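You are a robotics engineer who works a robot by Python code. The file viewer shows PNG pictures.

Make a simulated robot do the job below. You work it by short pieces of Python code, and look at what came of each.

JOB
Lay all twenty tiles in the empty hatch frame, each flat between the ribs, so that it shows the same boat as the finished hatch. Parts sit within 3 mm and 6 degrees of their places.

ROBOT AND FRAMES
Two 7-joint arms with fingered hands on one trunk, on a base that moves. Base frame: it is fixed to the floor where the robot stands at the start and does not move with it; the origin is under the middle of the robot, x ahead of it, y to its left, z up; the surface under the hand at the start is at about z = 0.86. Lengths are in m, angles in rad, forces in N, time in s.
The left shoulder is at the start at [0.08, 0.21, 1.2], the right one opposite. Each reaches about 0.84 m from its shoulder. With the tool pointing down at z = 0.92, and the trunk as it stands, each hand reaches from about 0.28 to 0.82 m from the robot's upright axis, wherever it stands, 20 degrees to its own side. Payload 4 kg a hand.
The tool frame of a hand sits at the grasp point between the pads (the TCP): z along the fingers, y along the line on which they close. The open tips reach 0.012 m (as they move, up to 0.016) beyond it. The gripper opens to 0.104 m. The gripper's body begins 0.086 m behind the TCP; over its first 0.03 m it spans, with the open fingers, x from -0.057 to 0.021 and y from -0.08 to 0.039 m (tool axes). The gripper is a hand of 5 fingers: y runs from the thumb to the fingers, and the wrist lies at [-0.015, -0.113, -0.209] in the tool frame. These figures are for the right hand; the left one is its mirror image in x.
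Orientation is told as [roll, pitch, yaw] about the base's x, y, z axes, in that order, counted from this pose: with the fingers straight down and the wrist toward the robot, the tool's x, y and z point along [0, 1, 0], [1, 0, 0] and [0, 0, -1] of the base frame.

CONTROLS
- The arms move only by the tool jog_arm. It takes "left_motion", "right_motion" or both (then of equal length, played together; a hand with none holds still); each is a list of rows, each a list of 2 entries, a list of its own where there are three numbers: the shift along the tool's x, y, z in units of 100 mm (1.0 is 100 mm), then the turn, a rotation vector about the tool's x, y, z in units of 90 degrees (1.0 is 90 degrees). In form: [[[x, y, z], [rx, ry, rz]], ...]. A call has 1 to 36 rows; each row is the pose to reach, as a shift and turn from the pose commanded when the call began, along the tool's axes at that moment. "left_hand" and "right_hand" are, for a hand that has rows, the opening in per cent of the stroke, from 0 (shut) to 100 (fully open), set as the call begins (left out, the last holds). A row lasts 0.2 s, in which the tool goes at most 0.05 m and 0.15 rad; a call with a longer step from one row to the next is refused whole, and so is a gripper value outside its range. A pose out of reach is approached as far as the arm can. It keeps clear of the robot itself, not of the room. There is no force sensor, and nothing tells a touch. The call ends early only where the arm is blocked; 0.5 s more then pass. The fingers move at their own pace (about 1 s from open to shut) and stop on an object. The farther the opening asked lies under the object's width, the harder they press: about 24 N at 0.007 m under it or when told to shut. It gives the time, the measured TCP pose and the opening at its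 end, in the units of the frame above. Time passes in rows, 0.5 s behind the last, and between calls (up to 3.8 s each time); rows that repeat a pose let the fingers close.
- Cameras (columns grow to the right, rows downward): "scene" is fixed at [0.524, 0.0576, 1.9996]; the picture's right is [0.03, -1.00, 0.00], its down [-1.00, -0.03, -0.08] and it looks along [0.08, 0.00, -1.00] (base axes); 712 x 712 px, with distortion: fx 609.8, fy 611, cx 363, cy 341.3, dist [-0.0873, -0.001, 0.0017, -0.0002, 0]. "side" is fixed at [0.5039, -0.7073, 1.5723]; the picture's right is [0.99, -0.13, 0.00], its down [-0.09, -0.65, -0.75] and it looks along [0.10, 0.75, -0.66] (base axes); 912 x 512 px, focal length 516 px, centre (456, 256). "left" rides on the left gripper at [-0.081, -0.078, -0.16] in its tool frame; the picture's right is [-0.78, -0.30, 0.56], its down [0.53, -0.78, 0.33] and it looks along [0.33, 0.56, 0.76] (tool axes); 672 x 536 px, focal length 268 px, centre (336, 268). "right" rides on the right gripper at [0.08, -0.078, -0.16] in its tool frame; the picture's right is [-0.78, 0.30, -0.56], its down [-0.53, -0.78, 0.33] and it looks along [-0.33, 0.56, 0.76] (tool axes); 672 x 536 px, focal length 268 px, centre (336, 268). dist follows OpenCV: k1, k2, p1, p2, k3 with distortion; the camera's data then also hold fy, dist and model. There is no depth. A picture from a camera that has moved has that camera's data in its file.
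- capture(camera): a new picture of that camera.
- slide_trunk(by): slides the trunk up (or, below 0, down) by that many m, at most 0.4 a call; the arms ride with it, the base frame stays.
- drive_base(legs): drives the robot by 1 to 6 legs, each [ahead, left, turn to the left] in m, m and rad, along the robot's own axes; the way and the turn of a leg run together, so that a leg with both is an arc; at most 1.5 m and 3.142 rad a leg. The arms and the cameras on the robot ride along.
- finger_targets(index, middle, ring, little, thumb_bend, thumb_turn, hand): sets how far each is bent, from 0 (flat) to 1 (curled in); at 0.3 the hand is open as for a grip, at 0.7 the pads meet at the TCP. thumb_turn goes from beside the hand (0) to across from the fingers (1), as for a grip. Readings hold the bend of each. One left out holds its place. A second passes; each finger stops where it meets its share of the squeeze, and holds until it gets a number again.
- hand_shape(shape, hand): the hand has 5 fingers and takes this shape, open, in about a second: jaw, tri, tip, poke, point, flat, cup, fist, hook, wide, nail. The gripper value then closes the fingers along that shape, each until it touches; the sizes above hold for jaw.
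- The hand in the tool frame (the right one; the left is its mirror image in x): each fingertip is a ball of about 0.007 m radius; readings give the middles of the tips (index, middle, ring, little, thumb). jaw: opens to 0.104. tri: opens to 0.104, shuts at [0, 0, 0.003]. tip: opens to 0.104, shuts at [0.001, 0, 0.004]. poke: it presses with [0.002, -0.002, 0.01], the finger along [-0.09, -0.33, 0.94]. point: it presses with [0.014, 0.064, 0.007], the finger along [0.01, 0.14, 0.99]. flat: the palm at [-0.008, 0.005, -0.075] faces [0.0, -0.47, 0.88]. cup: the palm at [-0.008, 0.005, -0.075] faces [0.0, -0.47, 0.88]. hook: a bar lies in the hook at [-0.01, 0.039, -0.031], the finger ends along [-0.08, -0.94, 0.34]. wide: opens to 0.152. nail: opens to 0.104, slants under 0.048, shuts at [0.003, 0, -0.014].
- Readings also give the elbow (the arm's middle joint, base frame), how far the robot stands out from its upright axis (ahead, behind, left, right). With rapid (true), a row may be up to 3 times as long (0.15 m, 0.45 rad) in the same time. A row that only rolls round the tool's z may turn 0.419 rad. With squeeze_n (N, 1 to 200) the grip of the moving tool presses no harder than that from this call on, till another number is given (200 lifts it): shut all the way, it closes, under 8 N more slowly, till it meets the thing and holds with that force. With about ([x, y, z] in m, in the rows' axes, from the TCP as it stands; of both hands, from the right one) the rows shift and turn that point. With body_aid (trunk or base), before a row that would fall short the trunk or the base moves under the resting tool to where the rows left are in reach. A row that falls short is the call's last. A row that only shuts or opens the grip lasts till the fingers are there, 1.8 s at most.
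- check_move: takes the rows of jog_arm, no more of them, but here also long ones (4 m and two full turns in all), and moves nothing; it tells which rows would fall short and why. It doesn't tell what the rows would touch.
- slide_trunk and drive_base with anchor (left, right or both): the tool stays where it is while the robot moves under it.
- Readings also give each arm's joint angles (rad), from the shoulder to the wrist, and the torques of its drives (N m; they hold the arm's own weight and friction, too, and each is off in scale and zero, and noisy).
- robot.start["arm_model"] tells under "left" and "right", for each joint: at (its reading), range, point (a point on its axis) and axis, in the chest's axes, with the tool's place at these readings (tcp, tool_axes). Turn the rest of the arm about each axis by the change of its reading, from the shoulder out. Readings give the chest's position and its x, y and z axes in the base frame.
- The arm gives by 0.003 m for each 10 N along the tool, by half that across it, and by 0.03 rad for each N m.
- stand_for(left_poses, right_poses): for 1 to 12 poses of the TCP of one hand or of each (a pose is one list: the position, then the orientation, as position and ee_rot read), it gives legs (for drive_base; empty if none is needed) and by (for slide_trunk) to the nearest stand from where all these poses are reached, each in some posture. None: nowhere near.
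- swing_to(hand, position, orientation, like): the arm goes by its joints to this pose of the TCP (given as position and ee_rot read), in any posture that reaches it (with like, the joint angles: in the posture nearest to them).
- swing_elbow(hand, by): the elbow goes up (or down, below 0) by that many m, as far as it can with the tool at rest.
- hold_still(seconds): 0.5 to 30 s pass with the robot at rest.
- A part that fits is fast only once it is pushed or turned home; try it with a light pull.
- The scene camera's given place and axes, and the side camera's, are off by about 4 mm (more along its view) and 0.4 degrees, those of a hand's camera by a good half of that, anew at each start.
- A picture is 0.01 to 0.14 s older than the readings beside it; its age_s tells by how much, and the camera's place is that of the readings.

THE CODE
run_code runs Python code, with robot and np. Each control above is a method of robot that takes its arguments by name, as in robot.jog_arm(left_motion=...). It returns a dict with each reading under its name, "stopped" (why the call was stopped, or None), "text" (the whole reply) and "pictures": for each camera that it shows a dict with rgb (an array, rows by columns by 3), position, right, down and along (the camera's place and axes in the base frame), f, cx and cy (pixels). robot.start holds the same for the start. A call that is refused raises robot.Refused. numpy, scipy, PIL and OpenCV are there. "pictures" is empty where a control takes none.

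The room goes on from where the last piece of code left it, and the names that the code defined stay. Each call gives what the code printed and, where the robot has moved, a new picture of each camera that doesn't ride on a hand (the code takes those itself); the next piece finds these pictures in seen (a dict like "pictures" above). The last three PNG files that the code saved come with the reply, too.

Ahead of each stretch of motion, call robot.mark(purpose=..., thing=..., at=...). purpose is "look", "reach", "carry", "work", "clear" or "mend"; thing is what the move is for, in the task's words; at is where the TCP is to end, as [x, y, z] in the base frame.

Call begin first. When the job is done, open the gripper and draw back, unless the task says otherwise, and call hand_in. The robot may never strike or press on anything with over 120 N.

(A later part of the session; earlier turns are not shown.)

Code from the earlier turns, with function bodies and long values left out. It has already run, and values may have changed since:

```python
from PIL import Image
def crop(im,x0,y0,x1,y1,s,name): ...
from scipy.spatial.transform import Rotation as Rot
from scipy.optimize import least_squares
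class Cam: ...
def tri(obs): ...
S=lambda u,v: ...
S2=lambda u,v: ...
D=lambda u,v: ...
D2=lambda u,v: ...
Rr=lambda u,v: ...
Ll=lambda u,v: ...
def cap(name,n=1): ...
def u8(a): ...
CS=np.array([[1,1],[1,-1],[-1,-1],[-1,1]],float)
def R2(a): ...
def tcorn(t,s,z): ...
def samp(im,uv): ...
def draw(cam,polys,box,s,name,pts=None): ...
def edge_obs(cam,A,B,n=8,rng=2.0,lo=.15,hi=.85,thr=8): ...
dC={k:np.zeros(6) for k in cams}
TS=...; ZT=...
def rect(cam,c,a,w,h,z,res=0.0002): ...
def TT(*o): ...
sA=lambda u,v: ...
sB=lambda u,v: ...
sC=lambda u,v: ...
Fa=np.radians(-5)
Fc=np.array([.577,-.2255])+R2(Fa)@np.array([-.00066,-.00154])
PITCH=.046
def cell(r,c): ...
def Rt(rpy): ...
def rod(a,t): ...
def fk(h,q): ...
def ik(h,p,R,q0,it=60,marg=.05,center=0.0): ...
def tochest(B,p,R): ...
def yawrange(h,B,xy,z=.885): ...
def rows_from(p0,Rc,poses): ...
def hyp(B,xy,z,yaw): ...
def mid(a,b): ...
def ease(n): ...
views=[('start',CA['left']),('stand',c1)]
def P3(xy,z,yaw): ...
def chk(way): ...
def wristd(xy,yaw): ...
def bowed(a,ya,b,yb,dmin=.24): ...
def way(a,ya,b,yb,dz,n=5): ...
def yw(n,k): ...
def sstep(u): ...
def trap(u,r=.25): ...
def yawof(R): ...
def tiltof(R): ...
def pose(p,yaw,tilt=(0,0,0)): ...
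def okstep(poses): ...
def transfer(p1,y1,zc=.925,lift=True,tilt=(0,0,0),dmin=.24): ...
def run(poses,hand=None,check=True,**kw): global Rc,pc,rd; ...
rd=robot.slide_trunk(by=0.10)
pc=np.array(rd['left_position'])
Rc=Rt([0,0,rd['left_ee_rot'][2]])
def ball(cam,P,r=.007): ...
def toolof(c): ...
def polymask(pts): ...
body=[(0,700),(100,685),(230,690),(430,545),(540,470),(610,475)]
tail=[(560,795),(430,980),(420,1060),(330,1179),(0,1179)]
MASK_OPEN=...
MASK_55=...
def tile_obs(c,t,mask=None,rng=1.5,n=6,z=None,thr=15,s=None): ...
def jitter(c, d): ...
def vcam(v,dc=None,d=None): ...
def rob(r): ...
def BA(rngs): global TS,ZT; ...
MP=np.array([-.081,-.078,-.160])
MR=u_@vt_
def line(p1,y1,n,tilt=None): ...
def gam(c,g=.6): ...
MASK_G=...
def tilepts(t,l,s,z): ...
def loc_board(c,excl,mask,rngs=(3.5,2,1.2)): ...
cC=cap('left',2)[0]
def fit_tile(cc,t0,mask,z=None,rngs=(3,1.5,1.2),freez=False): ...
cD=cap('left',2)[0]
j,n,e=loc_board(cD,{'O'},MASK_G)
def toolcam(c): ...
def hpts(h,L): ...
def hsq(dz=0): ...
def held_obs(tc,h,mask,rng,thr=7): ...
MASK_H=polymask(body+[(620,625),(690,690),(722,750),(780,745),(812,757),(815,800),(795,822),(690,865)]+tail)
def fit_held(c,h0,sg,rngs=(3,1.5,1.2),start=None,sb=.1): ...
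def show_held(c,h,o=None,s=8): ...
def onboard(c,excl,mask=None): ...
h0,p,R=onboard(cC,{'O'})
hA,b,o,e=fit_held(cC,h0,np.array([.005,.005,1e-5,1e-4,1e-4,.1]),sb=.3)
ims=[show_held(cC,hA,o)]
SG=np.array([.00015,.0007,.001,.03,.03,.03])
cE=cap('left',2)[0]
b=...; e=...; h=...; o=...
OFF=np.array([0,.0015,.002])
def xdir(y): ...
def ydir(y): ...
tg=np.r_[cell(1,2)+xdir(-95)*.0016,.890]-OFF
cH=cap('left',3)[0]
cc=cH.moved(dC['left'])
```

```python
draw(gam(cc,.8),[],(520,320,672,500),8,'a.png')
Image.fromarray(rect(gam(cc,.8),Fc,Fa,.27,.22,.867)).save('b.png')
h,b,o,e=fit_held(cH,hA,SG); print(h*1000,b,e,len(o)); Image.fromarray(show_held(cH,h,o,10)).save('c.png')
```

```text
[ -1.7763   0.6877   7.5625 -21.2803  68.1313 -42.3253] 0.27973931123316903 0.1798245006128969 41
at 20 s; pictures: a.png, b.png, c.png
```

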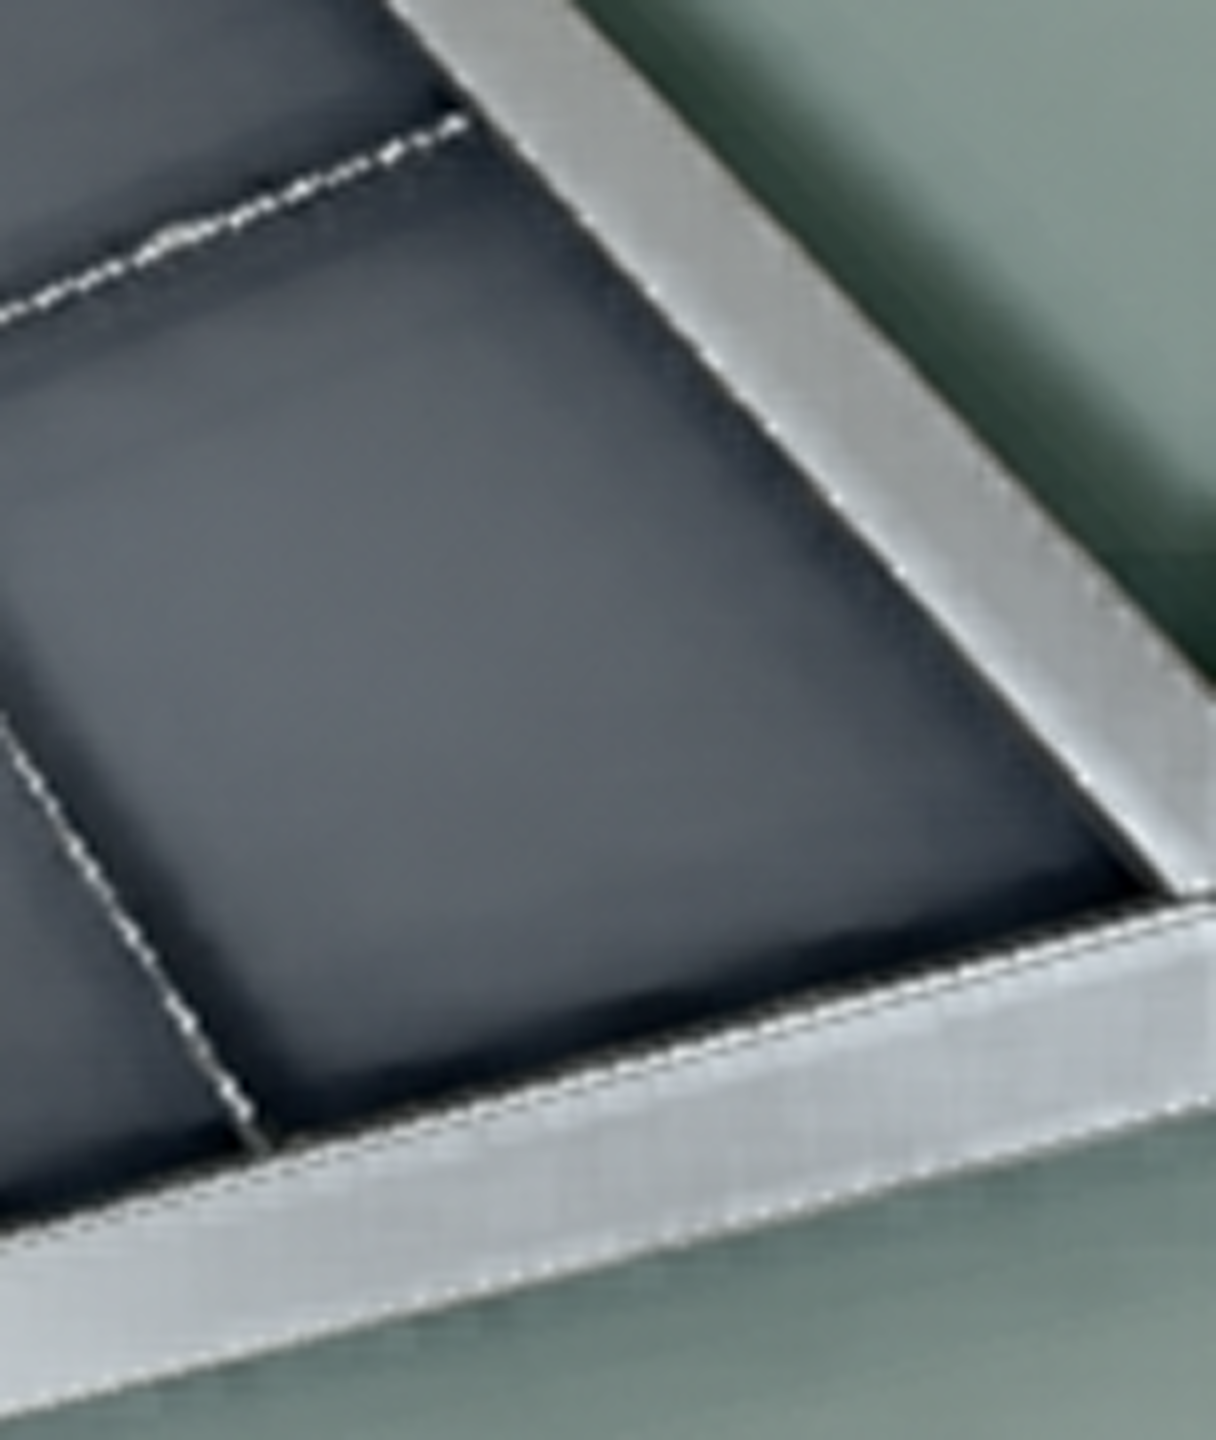

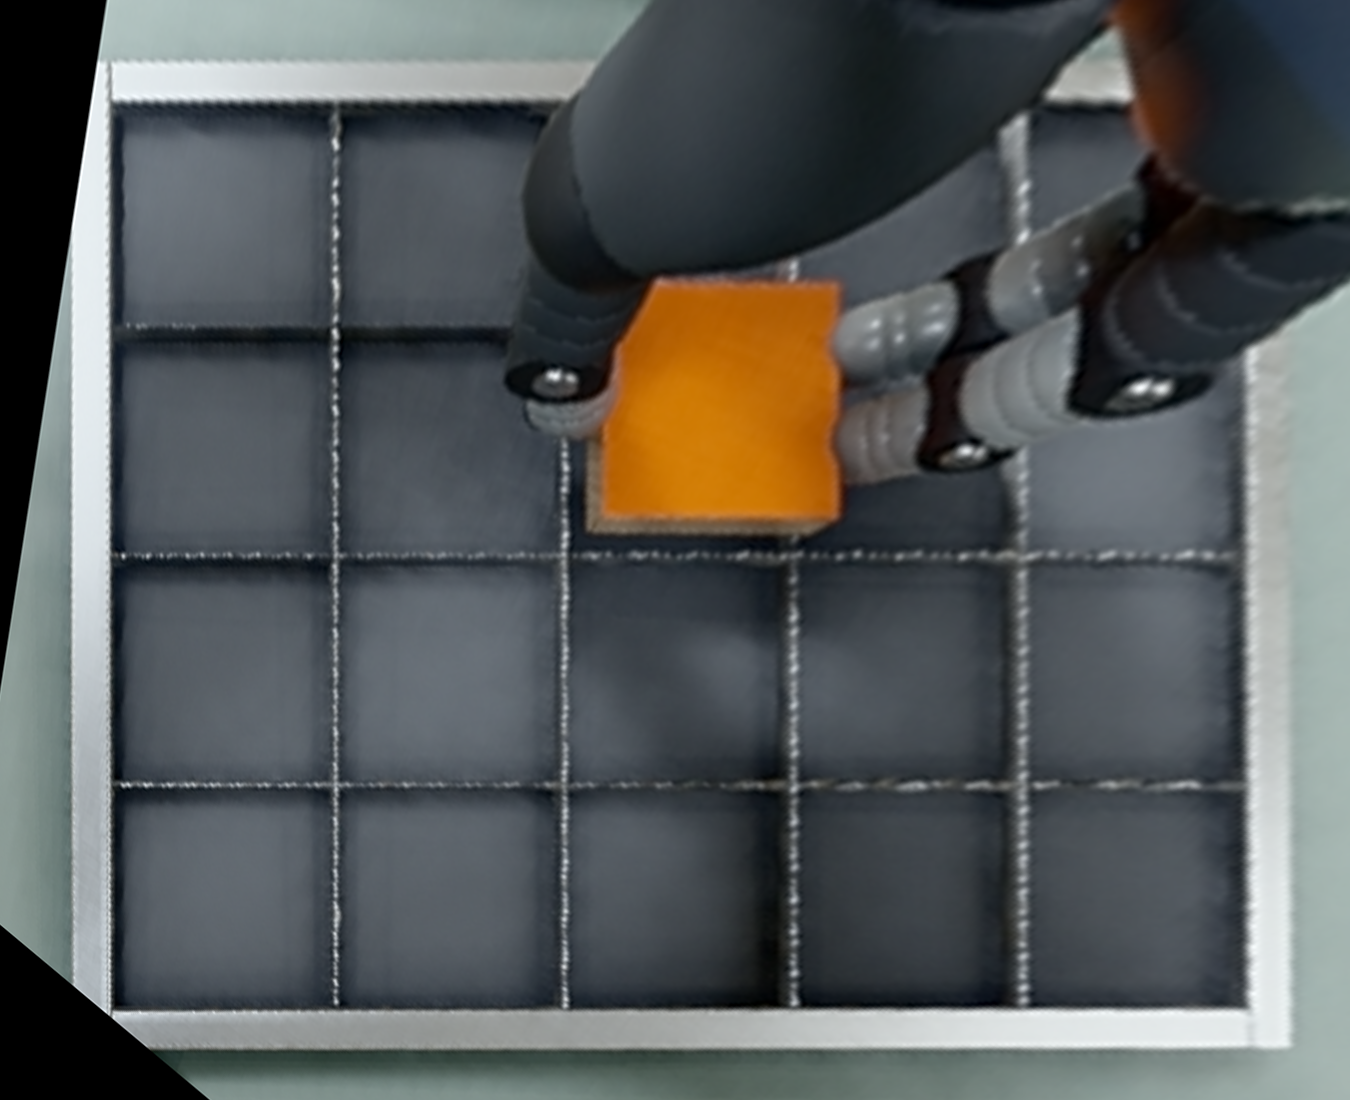

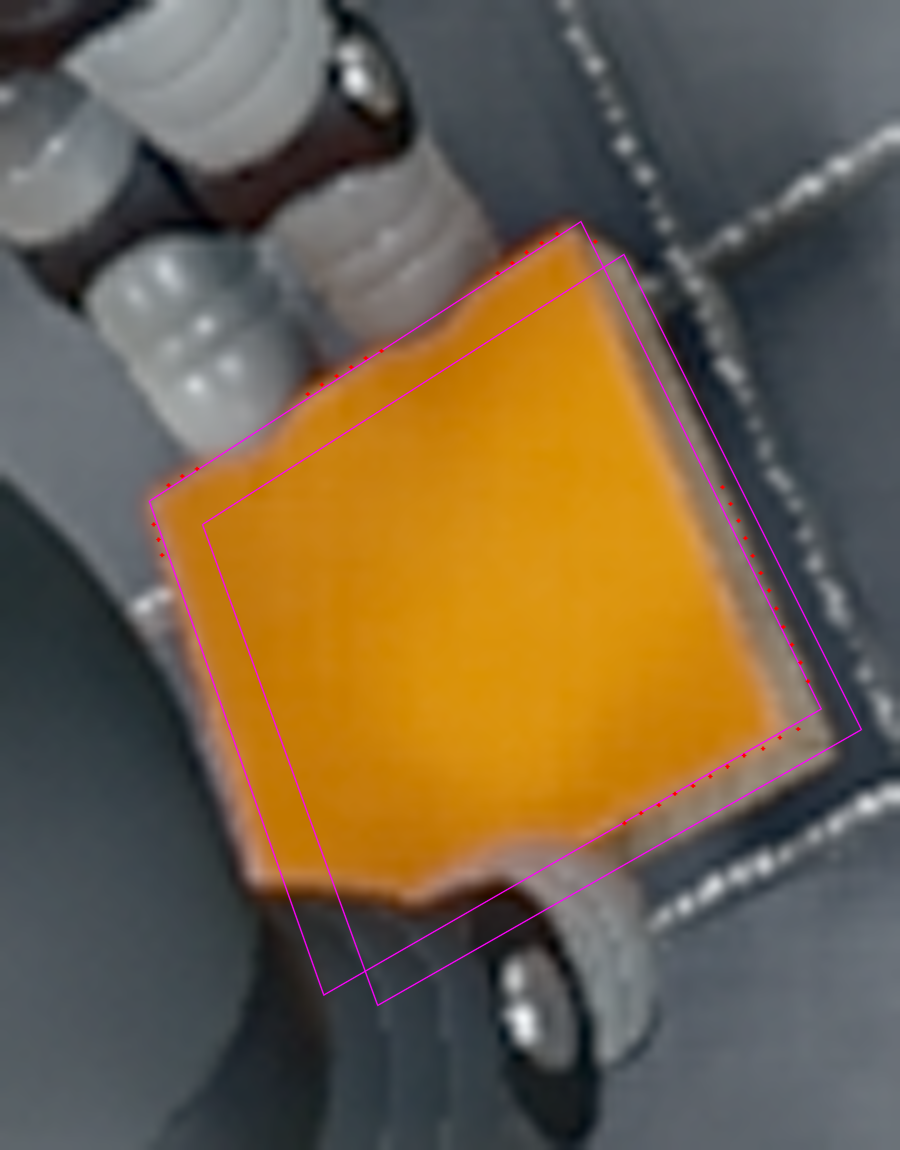

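```python
LUM=np.array([.3,.59,.11])
def prof_obs(cam,A,B,n,rng,kind='edge',lo=0.,hi=1.,thr=8,vis=None,m=5):
    """n pieces along A-B, each averaged along its length. rows: t,u,v,nx,ny,polarity,strength"""
    e=np.linspace(lo,hi,n+1); t=(e[1:]+e[:-1])/2; ts=t[:,None]+(np.arange(m)-(m-1)/2)[None]/m*(e[1]-e[0])
    P=A+(B-A)*ts[...,None]; ok=(((P-cam.p)@cam.R[:,2])>.04).all(1)
    uv=cam.proj(P); c0=cam.proj(A+(B-A)*t[:,None]); d=uv[:,-1]-uv[:,0]; d/=np.linalg.norm(d,axis=1)[:,None]+1e-12; nr=np.c_[-d[:,1],d[:,0]]
    H,W=cam.rgb.shape[:2]; ok&=((uv>4)&(uv<[W-4,H-4])).all((1,2))
    if not ok.any(): return np.zeros((0,7))
    if vis is not None: ok[ok]=vis(P[ok],uv[ok]).all(1)
    if not ok.any(): return np.zeros((0,7))
    uv,c0,nr,t=uv[ok],c0[ok],nr[ok],t[ok]
    K=12; k=int(round(rng*8)); o=np.arange(-k-K,k+K+1)/8; oo=o[K:-K]
    pr=samp(cam.rgb,uv[:,:,None]+nr[:,None,None]*o[None,None,:,None]).mean(1); L=pr@LUM
    sl=lambda a,j:a[:,K+j:len(o)-K+j]
    if kind=='edge':
        dl=sl(L,4)-sl(L,-4); dc=(sl(pr,4)-sl(pr,-4))-dl[...,None]; g=np.sqrt(dl**2+.35*(dc**2).sum(2))
    else: g=sl(L,0)-np.maximum(sl(L,12),sl(L,-12))*.3-.35*(sl(L,12)+sl(L,-12))
    out=[]
    for i in range(len(t)):
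        j=g[i].argmax()
        if j==0 or j==len(oo)-1 or g[i,j]<thr: continue
        w=np.clip(g[i]-.75*g[i,j],0,None)*(np.abs(oo-oo[j])<.9); s=w@oo/w.sum()
        pol=np.tanh((L[i,K+j+10]-L[i,K+j-10])/60) if kind=='edge' else 0
        out.append([t[i],*(c0[i]+nr[i]*s),*nr[i],pol,g[i,j]])
    return np.array(out).reshape(-1,7)
BIAS=.2
def resid(cam,P,o,b=None): # measured edges lie b px toward the dark side
    return ((cam.proj(P)-o[:,1:3])*o[:,3:5]).sum(1)-(BIAS if b is None else b)*o[:,5]
FP=dict(zr=.867,zm=.868,a=.001,w=.008)
ZF=.872  # top of a seated tile
placed={}  # (r,c): [dx,dy,dyaw] in frame axes
def fw(l,z): l=np.asarray(l,float); return np.r_[Fc+R2(Fa)@l,z]
def cloc(r,c): return np.array([(1.5-r)*PITCH,(2-c)*PITCH])
def frame_feats(fp):
    F=[]
    for i in(-1,0,1):
        for c in range(5): y=(2-c)*PITCH; F.append((fw([i*PITCH,y-.019],fp['zr']),fw([i*PITCH,y+.019],fp['zr']),'ridge',4))
    for j in(-1.5,-.5,.5,1.5):
        for r in range(4): x=(1.5-r)*PITCH; F.append((fw([x-.019,j*PITCH],fp['zr']),fw([x+.019,j*PITCH],fp['zr']),'ridge',4))
    for ex,kind in((-fp['a'],'in'),(fp['w']-fp['a'],'out')):
        Q=CS*[2*PITCH+ex,2.5*PITCH+ex]
        for e in range(4): F.append((fw(Q[e]+(Q[(e+1)%4]-Q[e])*.02,fp['zm']),fw(Q[e]+(Q[(e+1)%4]-Q[e])*.98,fp['zm']),kind,20))
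    return F
def make_vis(cam,mask,tiles=None):
    tl=list(placed) if tiles is None else tiles
    def vis(P,uv):
        ok=np.ones(P.shape[:-1],bool) if mask is None else ~mask[uv[...,1].astype(int),uv[...,0].astype(int)]
        low=P[...,2]<ZF-.002
        if tl and low.any():
            for f in(0.0,.5,1.):
                z=P[...,2]+(ZF+.0005-P[...,2])*f; X=P+(cam.p-P)*((z-P[...,2])/(cam.p[2]-P[...,2]))[...,None]; l=(X[...,:2]-Fc)@R2(Fa)
                for rc in tl: ok&=~(low&(np.abs(l-cloc(*rc)).max(-1)<.0245))
        return ok
    return vis
MASK_T=MASK_G|polymask([(685,665),(792,602),(852,728),(730,795)])
def frame_obs(cam,mask,rng,fp=None):
    F=frame_feats(fp or FP); vis=make_vis(cam,mask); O=[];I=[]
    for i,(A,B,kind,n) in enumerate(F):
        o=prof_obs(cam,A,B,n,rng,'ridge' if kind=='ridge' else 'edge',thr=14,vis=vis); O.append(o); I+=[i]*len(o)
    return np.vstack(O),np.array(I,int)
def fpts(F,O,I): A=np.array([f[0] for f in F])[I];B=np.array([f[1] for f in F])[I]; return A+(B-A)*O[:,:1]
# frame sizes from this view and the two earlier ones
VF=[(cH,MASK_T),(views[1][1],MASK_OPEN),(views[2][1],MASK_OPEN)]
x=np.r_[np.zeros(18),.868,.001,.008,.2]
for rng in(3,2,1.5,1.2):
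    fp=dict(zr=.867,zm=x[18],a=x[19],w=x[20]); OI=[frame_obs(jitter(c_,x[6*i:6*i+6]).moved(dC['left']),m,rng,fp) for i,(c_,m) in enumerate(VF)]
    def f(y,raw=False):
        F=frame_feats(dict(zr=.867,zm=y[18],a=y[19],w=y[20])); r=[resid(jitter(c_,y[6*i:6*i+6]).moved(dC['left']),fpts(F,*OI[i]),OI[i][0],y[21]) for i,(c_,m) in enumerate(VF)]
        return r if raw else np.r_[rob(np.concatenate(r)/.2),y[:18]/.005,(y[21]-.2)/.1]
    x=least_squares(f,x,x_scale='jac').x
print(x[:18].reshape(3,6)*1000,x[18:]*1000)
F=frame_feats(FP)
for i,r in enumerate(f(x,True)):
    kinds=np.array([F[j][2] for j in OI[i][1]]); print([(k,int((kinds==k).sum()),float(np.std(r[kinds==k]).round(2))) for k in('ridge','in','out')])
r=f(x,True)[0]; print([(int(j),float(np.median(r[OI[0][1]==j]).round(2))) for j in np.unique(OI[0][1])])
cc=jitter(cH,x[:6]).moved(dC['left'])
draw(gam(cc,.8),[],(270,120,672,536),3.4,'a.png',pts=OI[0][0][:,1:3]);
```

```text
[[ 0.9953  1.1093  0.7725 -0.6964  0.1773 -1.0462]
 [-0.0242  1.8485 -1.4663 -1.0871  2.6584 -0.3755]
 [-1.9898  1.6008 -0.0111 -1.7712 -0.6084  0.2766]] [867.295    0.6362   7.4478 289.4317]
[('ridge', 78, 0.18), ('in', 59, 0.12), ('out', 48, 0.2)]
[('ridge', 87, 0.11), ('in', 54, 0.15), ('out', 44, 0.19)]
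[('ridge', 83, 0.13), ('in', 66, 0.13), ('out', 50, 0.15)]
[(0, -0.18), (1, -0.06), (2, 0.08), (3, 0.35), (4, 0.27), (5, -0.36), (6, -0.27), (7, -0.06), (8, 0.15), (9, -0.09), (16, -0.17), (17, -0.01), (18, -0.01), (21, 0.01), (22, 0.05), (25, 0.05), (26, 0.09), (27, -0.02), (28, 0.15), (29, 0.1), (30, 0.12), (31, 0.11), (32, -0.13), (33, 0.02), (34, -0.01), (35, -0.05), (36, 0.23), (37, -0.03), (38, -0.07)]
at 20 s; pictures: a.png
```

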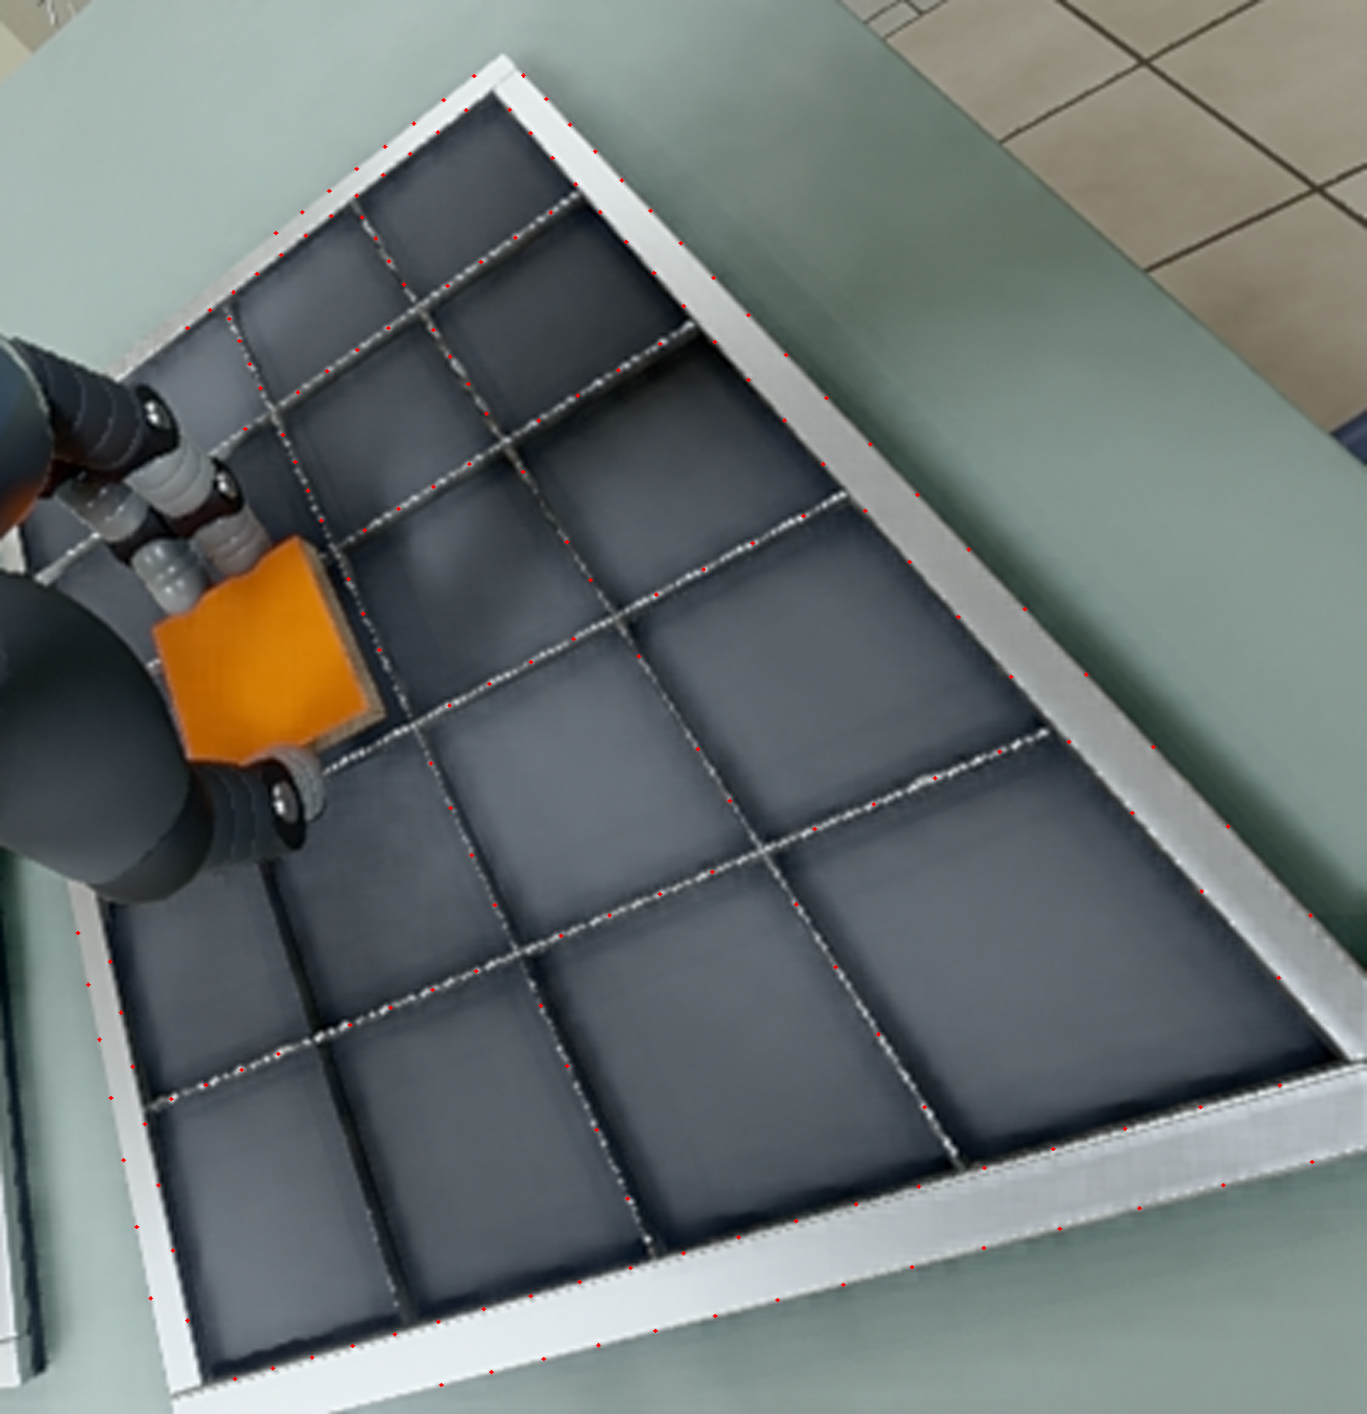

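```python
FP=dict(zr=.867,zm=.8673,a=.00064,w=.0075); BIAS=.25
Fc=Fc-np.array([0,.0015])
def placed_feats(excl=()):
    F=[]
    for rc,d in placed.items():
        if rc in excl or d is None: continue
        Q=cloc(*rc)+d[:2]+(CS*TS/2)@R2(d[2]).T
        for e in range(4): F.append((fw(Q[e]+(Q[(e+1)%4]-Q[e])*.08,ZF),fw(Q[e]+(Q[(e+1)%4]-Q[e])*.92,ZF),'tile',3))
    return F
def loc_frame(c,mask,rngs=(4,2.5,1.5,1.2),d0=None,excl=(),use_tiles=True):
    d=np.zeros(6) if d0 is None else np.array(d0,float)
    for k,rng in enumerate(rngs):
        cam=jitter(c,d).moved(dC['left']); F=frame_feats(FP)+(placed_feats(excl) if use_tiles and rng<2 else []); vis=make_vis(cam,mask); O=[];I=[]
        for i,(A,B,kind,n) in enumerate(F):
            o=prof_obs(cam,A,B,n,min(rng,1.) if kind=='tile' else rng,'ridge' if kind=='ridge' else 'edge',thr=14,vis=vis); O.append(o); I+=[i]*len(o)
        O=np.vstack(O); I=np.array(I,int); P=fpts(F,O,I); kinds=np.array([F[i][2] for i in I]); sg=np.where(kinds=='tile',.35,.2)*(2 if rng>2 else 1)
        f=lambda d:np.r_[rob(resid(jitter(c,d).moved(dC['left']),P,O)/sg),d/np.array([.0015]*3+[.003]*3)]
        s=least_squares(f,d,x_scale=1e-3); d=s.x
    j=jitter(c,d); r=resid(j.moved(dC['left']),P,O); sd=np.sqrt(np.diag(np.linalg.inv(s.jac.T@s.jac)))
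    return j,dict(n=len(O),mad=float(1.48*np.median(np.abs(r))),sd=sd[:3]*1000,d=d,O=O,r=r,kinds=kinds)
def held_segs(h):
    s=TS/2; e=s-.002; x0=h[0]; L=[]
    def seg(a,b,n,w=1.): L.append((np.array(a,float),np.array(b,float),n,w))
    seg([-s,-e,0],[-s,e,0],8); seg([-s,-e,.008],[-s,e-.002,.008],8,.7)
    seg([s,-.008,0],[s,e,0],6)
    seg([-e,-s,0],[-.0095-x0,-s,0],3); seg([-e,-s,.008],[-.0095-x0,-s,.008],3,.7)
    seg([-e,s,0],[-.0145-x0,s,0],2); seg([-.003-x0,s,0],[.003-x0,s,0],2,.7); seg([.0145-x0,s,0],[e,s,0],2)
    return [l for l in L if (l[1]-l[0]).sum()>.002]
def fit_held(c,h0,sg,rngs=(1.6,1.2,1.2),start=None,bottom=True):
    tc=toolcam(c); x=np.array(h0 if start is None else start,float)
    for rng in rngs:
        O=[];L=[];W=[]
        for a,b,n,w in held_segs(x):
            if a[2]>0 and not bottom: continue
            A,B=hpts(x,np.array([a,b])); o=prof_obs(tc,A,B,n,rng,thr=6); O.append(o); L.append(a+(b-a)*o[:,:1]); W.append(w*np.minimum(1,o[:,6]/25))
        O=np.vstack(O);L=np.vstack(L);W=np.concatenate(W)
        f=lambda y:np.r_[rob(resid(tc,hpts(y,L),O)/.25)*W*.8,(y-h0)/sg]
        s=least_squares(f,x,x_scale=1e-3); x=s.x
    return x,O,resid(tc,hpts(x,L),O)
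def show_held(c,h,o=None,s=8):
    return draw(gam(toolcam(c)),[hpts(h,hsq()),hpts(h,hsq(.008))],(300,255,390,370),s,None,pts=None if o is None else o[:,1:3])
SGB=np.array([.005,.005,1e-5,1e-4,1e-4,.1]); SG=np.array([.0002,.0006,.0007,.02,.015,.03])
hA,o,r=fit_held(cC,h0,SGB,rngs=(3,1.5,1.2),bottom=False,start=hA); print(hA*1000,r.std())
for x in(cC,cD,cH):
    h,o,r=fit_held(x,hA,SG); print(h*1000,r.std().round(2),len(o))
print(r.round(1))
def rel(j,h,rc):
    """held tile's bottom middle against its cell: along/across the frame (mm), height over the ribs, yaw and tilt (deg)"""
    p,R=toolof(j); b=p+R@hpts(h,np.array([[0,0,.008]]))[0]; Rw=R@Rot.from_rotvec(h[3:]).as_matrix()
    l=(b[:2]-Fc)@R2(Fa)-cloc(*rc); dy=(yawof(Rw)-np.degrees(Fa)+45)%90-45
    return l,b[2]-FP['zr'],dy,tiltof(Rw)
j,inf=loc_frame(cH,MASK_T); print(inf['n'],inf['mad'],inf['sd'],inf['d']*1000,toolof(j)[0]-pc)
print(rel(j,h,(1,2)),rel(j,hA,(1,2)))
Image.fromarray(show_held(cH,h,o,10)).save('c.png')
```

```text
[-1.6848  0.2221  6.4289 -0.193   0.6127 -7.8022] 0.21837137509040763
[-1.6641  0.2135  6.389   2.4709 -1.2878 -6.5965] 0.24 33
[ -1.5135  -0.1106   6.023    7.2625 -22.1302  -1.366 ] 0.24 31
[-1.2565 -0.4245  4.9697  6.0768 -4.9089 -1.704 ] 0.09 32
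[-0.1 -0.   0.2  0.1  0.2  0.2  0.1  0.2  0.2  0.1  0.   0.  -0.  -0.  -0.1 -0.1  0.   0.  -0.1  0.1  0.  -0.  -0.1  0.1  0.1 -0.   0.1  0.2  0.1 -0.   0.
 -0. ]
185 0.14210039626559204 [0.0301 0.026  0.039 ] [ 0.9856 -0.3843  0.8159 -0.5552  0.2123 -1.0924] [-0.0009  0.0004  0.0025]
(array([-0.0007,  0.0007]), np.float64(0.0105282136834296), np.float64(-0.15483313478145533), array([0.0055, 0.0095, 0.    ])) (array([-0.0011,  0.    ]), np.float64(0.009071794840687986), np.float64(0.19723656742388584), array([-0.0013,  0.0046, -0.    ]))
at 20 s; pictures: c.png
```

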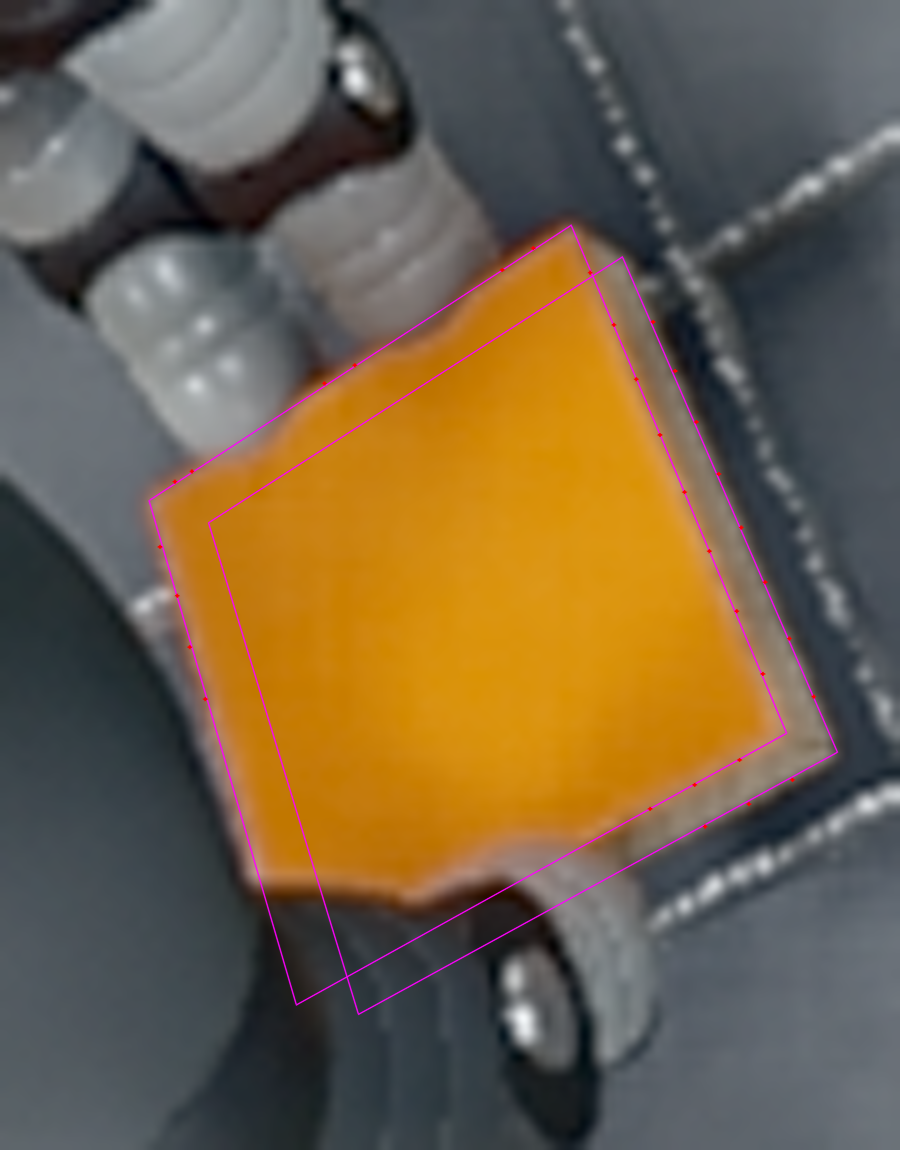

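```python
def fit_held(c,h0,sg,rngs=(1.6,1.2,1.2),start=None,bottom=True,ss=.008):
    tc=toolcam(c); x=np.r_[h0 if start is None else start,0.]
    for rng in rngs:
        O=[];L=[];W=[]
        for a,b,n,w in held_segs(x):
            if a[2]>0 and not bottom: continue
            A,B=hpts(x[:6],np.array([a,b])); o=prof_obs(tc,A,B,n,rng,thr=6); O.append(o); L.append(a+(b-a)*o[:,:1]); W.append(w*np.minimum(1,o[:,6]/25))
        O=np.vstack(O);L=np.vstack(L);W=np.concatenate(W)
        g=lambda y:resid(tc,hpts(y[:6],L*[1+y[6],1+y[6],1]),O)
        f=lambda y:np.r_[rob(g(y)/.25)*W*.8,(y[:6]-h0)/sg,y[6]/ss]
        s=least_squares(f,x,x_scale=1e-3); x=s.x
    global last_size; last_size=x[6]
    return x[:6],O,g(x)
SG=np.array([.00012,.0006,.0005,.02,.012,.03])
hA,o,r=fit_held(cC,h0,SGB,rngs=(1.5,1.2),bottom=False,start=hA); print(hA*1000,last_size)
def look(rc,hA,n=2,tag=''):
    c=cap('left',n)[0]; h,o,r=fit_held(c,hA,SG); j,inf=loc_frame(c,MASK_T); l,dz,dy,tl=rel(j,h,rc)
    print(tag,'held',(h*1000).round(1),'size %.3f rms %.2f n %d'%(last_size,r.std(),len(o)),'| frame n',inf['n'],'mad %.2f'%inf['mad'],'true-cmd',((toolof(j)[0]-pc)*1000).round(1),'| off',(l*1000).round(2),'dz %.1f yaw %.2f tilt'%(dz*1000,dy),np.degrees(tl[:2]).round(1))
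    return dict(c=c,h=h,o=o,j=j,l=l,dz=dz,dy=dy,tl=tl,inf=inf)
m=look((1,2),hA)
tg=pc+np.r_[-R2(Fa)@m['l'],-(m['dz']-.0010)]
robot.mark(purpose='carry',thing='orange tile',at=tg.tolist())
run(line(tg,yawof(Rc)-m['dy'],3)); print(rd['left_joint angles'])
m=look((1,2),hA)
def showrel(m,name='a.png',s=9):
    cam=m['j'].moved(dC['left']); p,R=toolof(m['j'])
    return draw(gam(cam,.7),[],(290,250,410,380),s,name)
showrel(m);
```

```text
[-1.6864  0.224   6.4288 -0.1931  0.6128 -7.8045] -0.00040497105380682657
 held [-1.4 -0.5  4.8 -3.   0.  -1.4] size -0.007 rms 0.11 n 32 | frame n 185 mad 0.14 true-cmd [-0.9  0.4  2.5] | off [-0.84  0.77] dz 10.7 yaw -0.17 tilt [-0.2  0.3]
t 21.3 rows 3 cmd [ 0.6015 -0.2315  0.8783] err mm [-4.7  1.7  1.4] mrad [-1.  5. -5.] gap 0.0379 elbow [0.4303, 0.1043, 1.0098]
[0.585, 0.312, -0.689, 1.538, 0.674, -1.33, -0.826]
 held [-1.5 -0.4  4.9  0.3 10.8 -0.9] size -0.004 rms 0.21 n 33 | frame n 178 mad 0.16 true-cmd [-0.4  1.5  1.9] | off [0.5  1.05] dz 0.4 yaw -0.21 tilt [-0.1 -0.3]
at 21 s; pictures: scene, side, a.png
```

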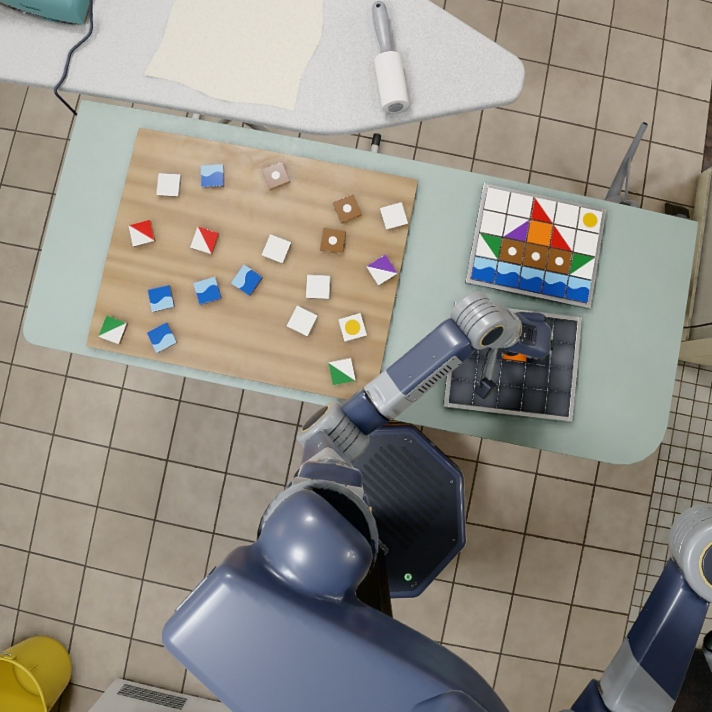

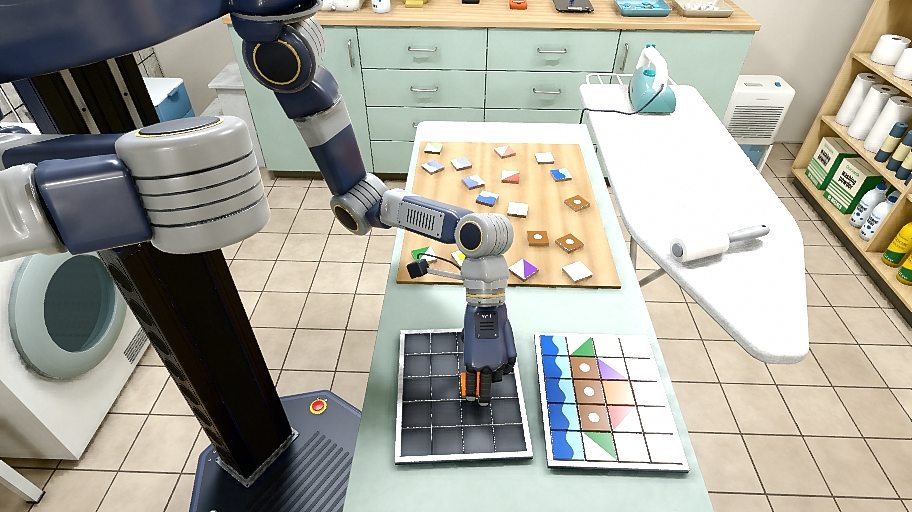

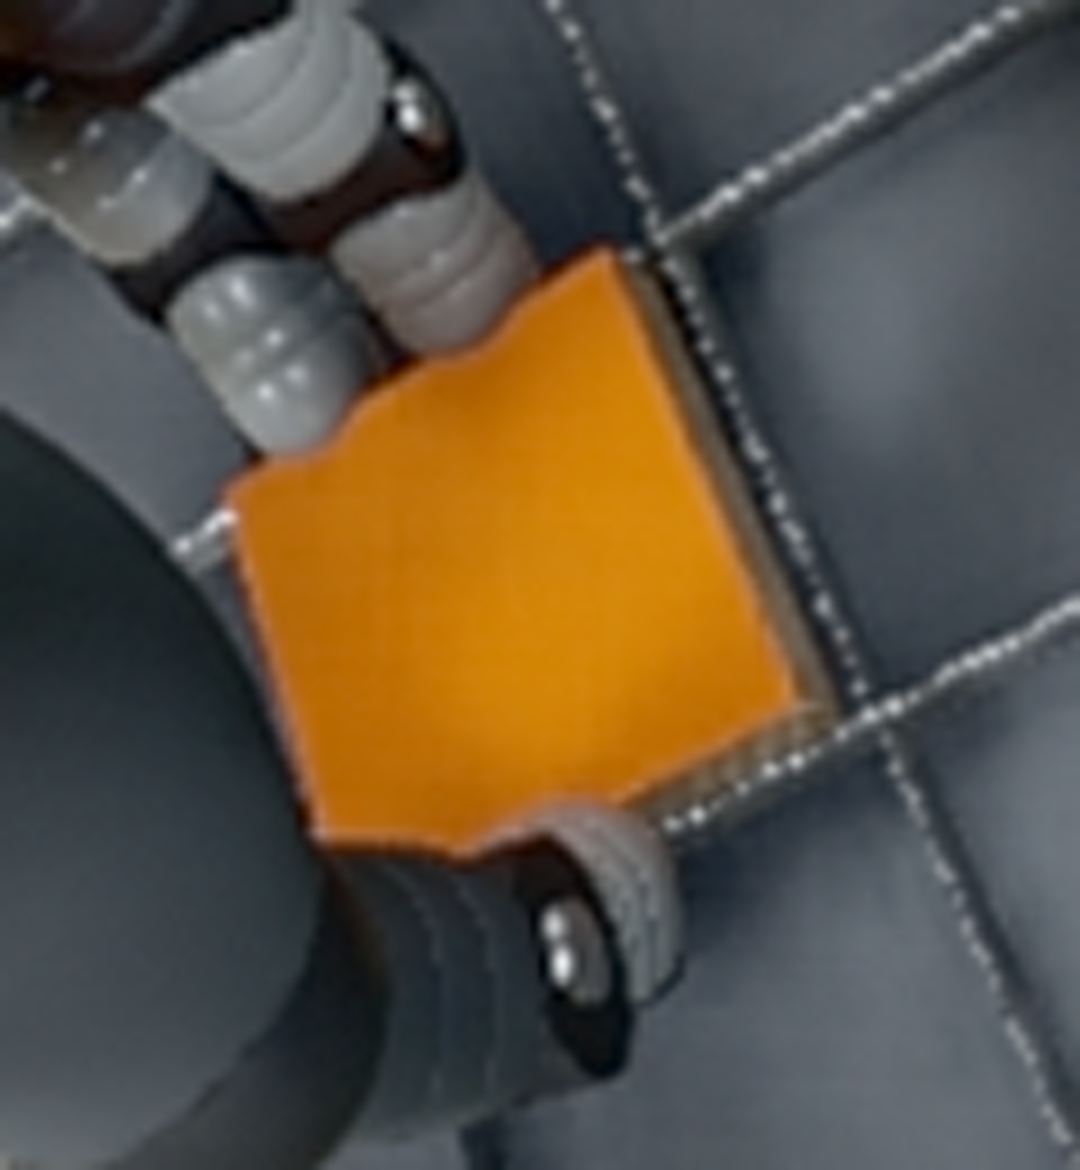

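```python
SG=np.array([.0006,.0006,.0004,.02,.012,.03])
m=look((1,2),hA)
tg=pc+np.r_[-R2(Fa)@m['l'],-(m['dz']+.0026)]
robot.mark(purpose='carry',thing='orange tile',at=tg.tolist())
run(line(tg,yawof(Rc),2)); print(rd['left_joint angles'])
m=look((1,2),hA); showrel(m);
```

```text
held [-0.8  0.2  6.1  1.5 10.9 -3.1] size 0.006 rms 0.20 n 33 | frame n 178 mad 0.16 true-cmd [-0.4  1.5  1.9] | off [1.2  0.46] dz -0.9 yaw -0.09 tilt [-0.  -0.3]
t 21.9 rows 2 cmd [ 0.6002 -0.2318  0.8766] err mm [-2.3  1.7  3.3] mrad [ 1.  6. -6.] gap 0.0379 elbow [0.4347, 0.1019, 1.0113]
[0.583, 0.314, -0.689, 1.532, 0.674, -1.326, -0.824]
 held [-0.9  0.1  6.2 -0.9 14.8 -4.7] size 0.006 rms 0.23 n 33 | frame n 177 mad 0.15 true-cmd [0.8 1.2 3. ] | off [ 1.06 -0.13] dz -1.6 yaw 0.02 tilt [-0.2 -0.5]
at 22 s; pictures: scene, side, a.png
```

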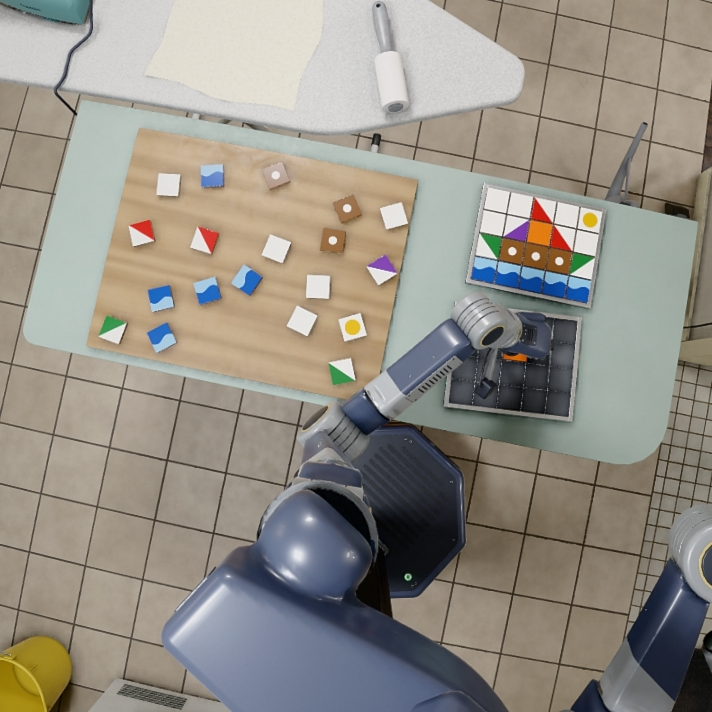

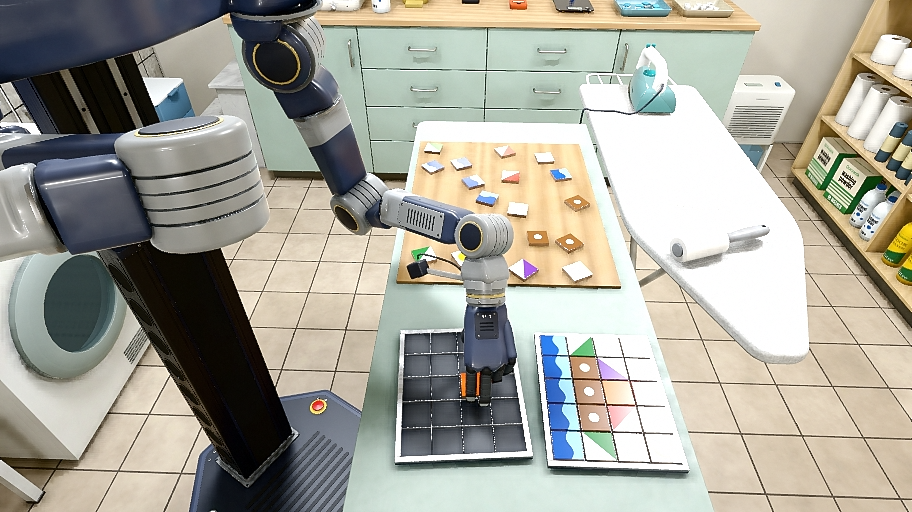

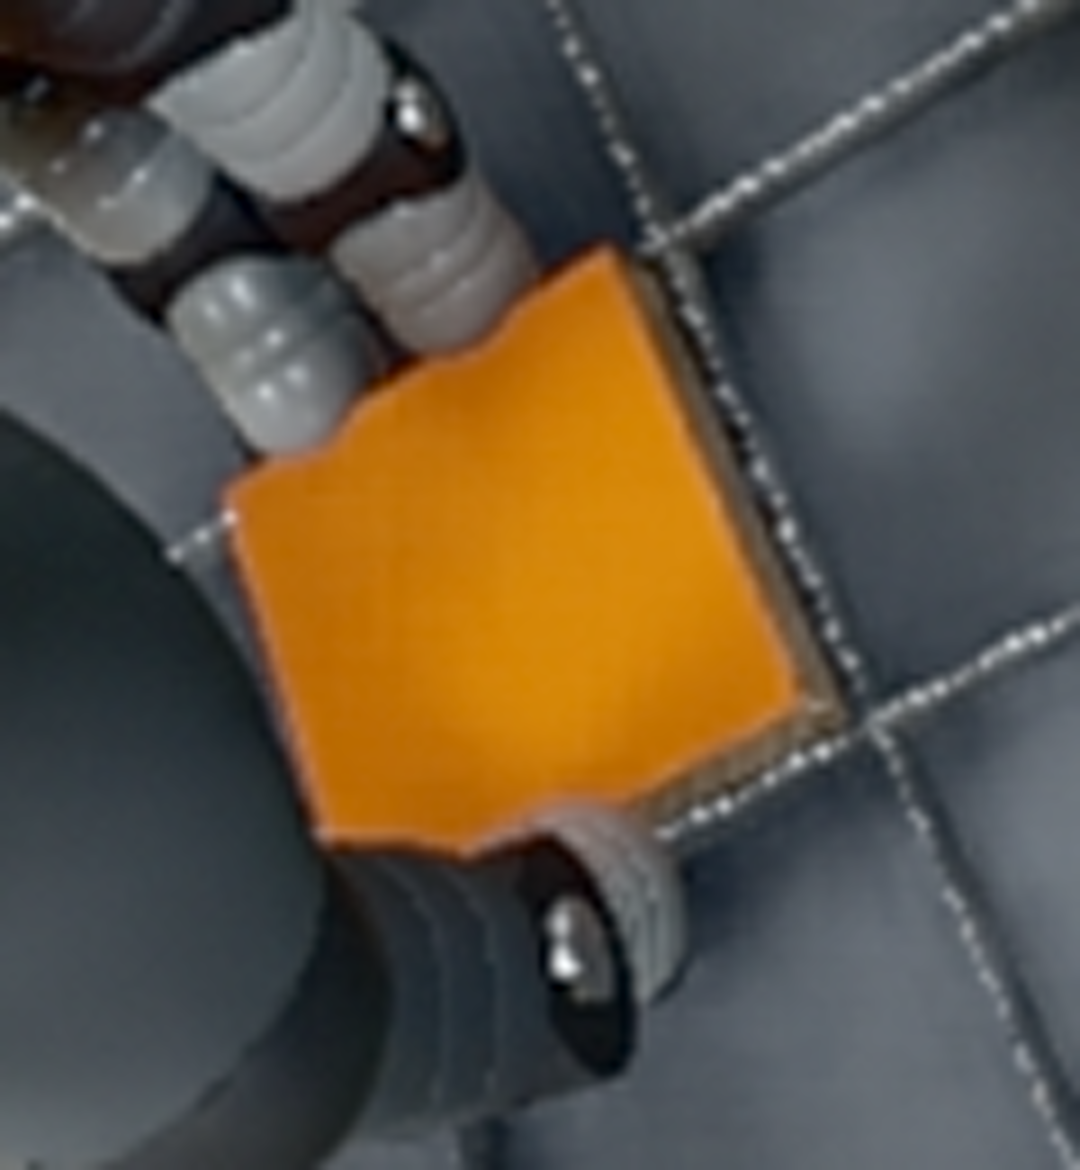

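```python
robot.mark(purpose='clear',thing='orange tile',at=(pc+OFF).tolist())
run([(pc,Rc)],hand=52,check=False); print(rd['left_fingertips'])
MASK_R=MASK_55|MASK_G
def fit_seated(j,rc,mask,free=False,d0=None,rngs=(2.5,1.5,1.2),h_start=None):
    cam=j.moved(dC['left']); x=np.zeros(7) if d0 is None else np.r_[d0,np.zeros(7-len(d0))]
    vis=lambda P,uv:~mask[uv[...,1].astype(int),uv[...,0].astype(int)]
    def W(y,L):
        q=(L*(1+y[6]))@Rot.from_rotvec([y[4],y[5],y[2]]).as_matrix().T+np.r_[cloc(*rc)+y[:2],ZF+y[3]]
        return np.c_[Fc+q[:,:2]@R2(Fa).T,q[:,2]]
    Q=hsq(); sg=np.array([.003,.003,.1,.003 if free else 1e-6,.06 if free else 1e-5,.06 if free else 1e-5,.006])
    for rng in rngs:
        O=[];L=[]
        for e in range(4):
            a,b=Q[e],Q[(e+1)%4]; A,B=W(x,np.array([a,b])); o=prof_obs(cam,A,B,8,rng,lo=.05,hi=.95,thr=7,vis=vis); O.append(o); L.append(a+(b-a)*o[:,:1])
        O=np.vstack(O);L=np.vstack(L); w=np.minimum(1,O[:,6]/25)
        s=least_squares(lambda y:np.r_[rob(resid(cam,W(y,L),O)/.25)*w*.8,y/sg],x,x_scale=1e-3); x=s.x
    return x,O,resid(cam,W(x,L),O),W(x,Q)
def after(rc,n=2,mask=None,show=True):
    mask=MASK_R if mask is None else mask
    c=cap('left',n)[0]; placed.setdefault(rc,None); j,inf=loc_frame(c,mask,excl={rc})
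    x,O,r,Q=fit_seated(j,rc,mask); xf,Of,rf,Qf=fit_seated(j,rc,mask,True,d0=x[:3])
    print('seated fit: off',(x[:2]*1000).round(2),'yaw %.2f size %.3f rms %.2f n %d'%(np.degrees(x[2]),x[6],r.std(),len(O)),'| free: off',(xf[:2]*1000).round(2),'dz %.2f'%(xf[3]*1000),'tilt',np.degrees(xf[4:6]).round(1),'rms %.2f'%rf.std(),'| frame',inf['n'],'%.2f'%inf['mad'],((toolof(j)[0]-pc)*1000).round(1))
    placed[rc]=x[:3].copy(); cam=j.moved(dC['left'])
    im=draw(gam(cam,.7),[Q],(295,250,405,380),7,None)
    return dict(c=c,j=j,x=x,xf=xf,im=im)
a=after((1,2))
Image.fromarray(np.hstack([a['im'],draw(gam(a['c'],.7),[],(295,250,405,380),7,None)])).save('a.png')
```

```text
t 23.4 rows 1 cmd [ 0.6002 -0.2318  0.8766] err mm [-3.7  1.8  2.7] mrad [ 1.  6. -6.] gap 0.054 elbow [0.4305, 0.1021, 1.0083]
[[-0.0082, 0.0339, 0.0039], [0.0091, 0.0337, 0.0038], [0.0251, -0.0071, -0.0566], [0.0372, -0.0077, -0.0639], [-0.0002, -0.0345, 0.0029]]
seated fit: off [0.28 0.32] yaw 0.01 size -0.001 rms 0.04 n 11 | free: off [0.33 0.22] dz -0.16 tilt [-0.2  0.1] rms 0.04 | frame 177 0.15 [0.2 1.1 2. ]
at 23 s; pictures: scene, side, a.png
```

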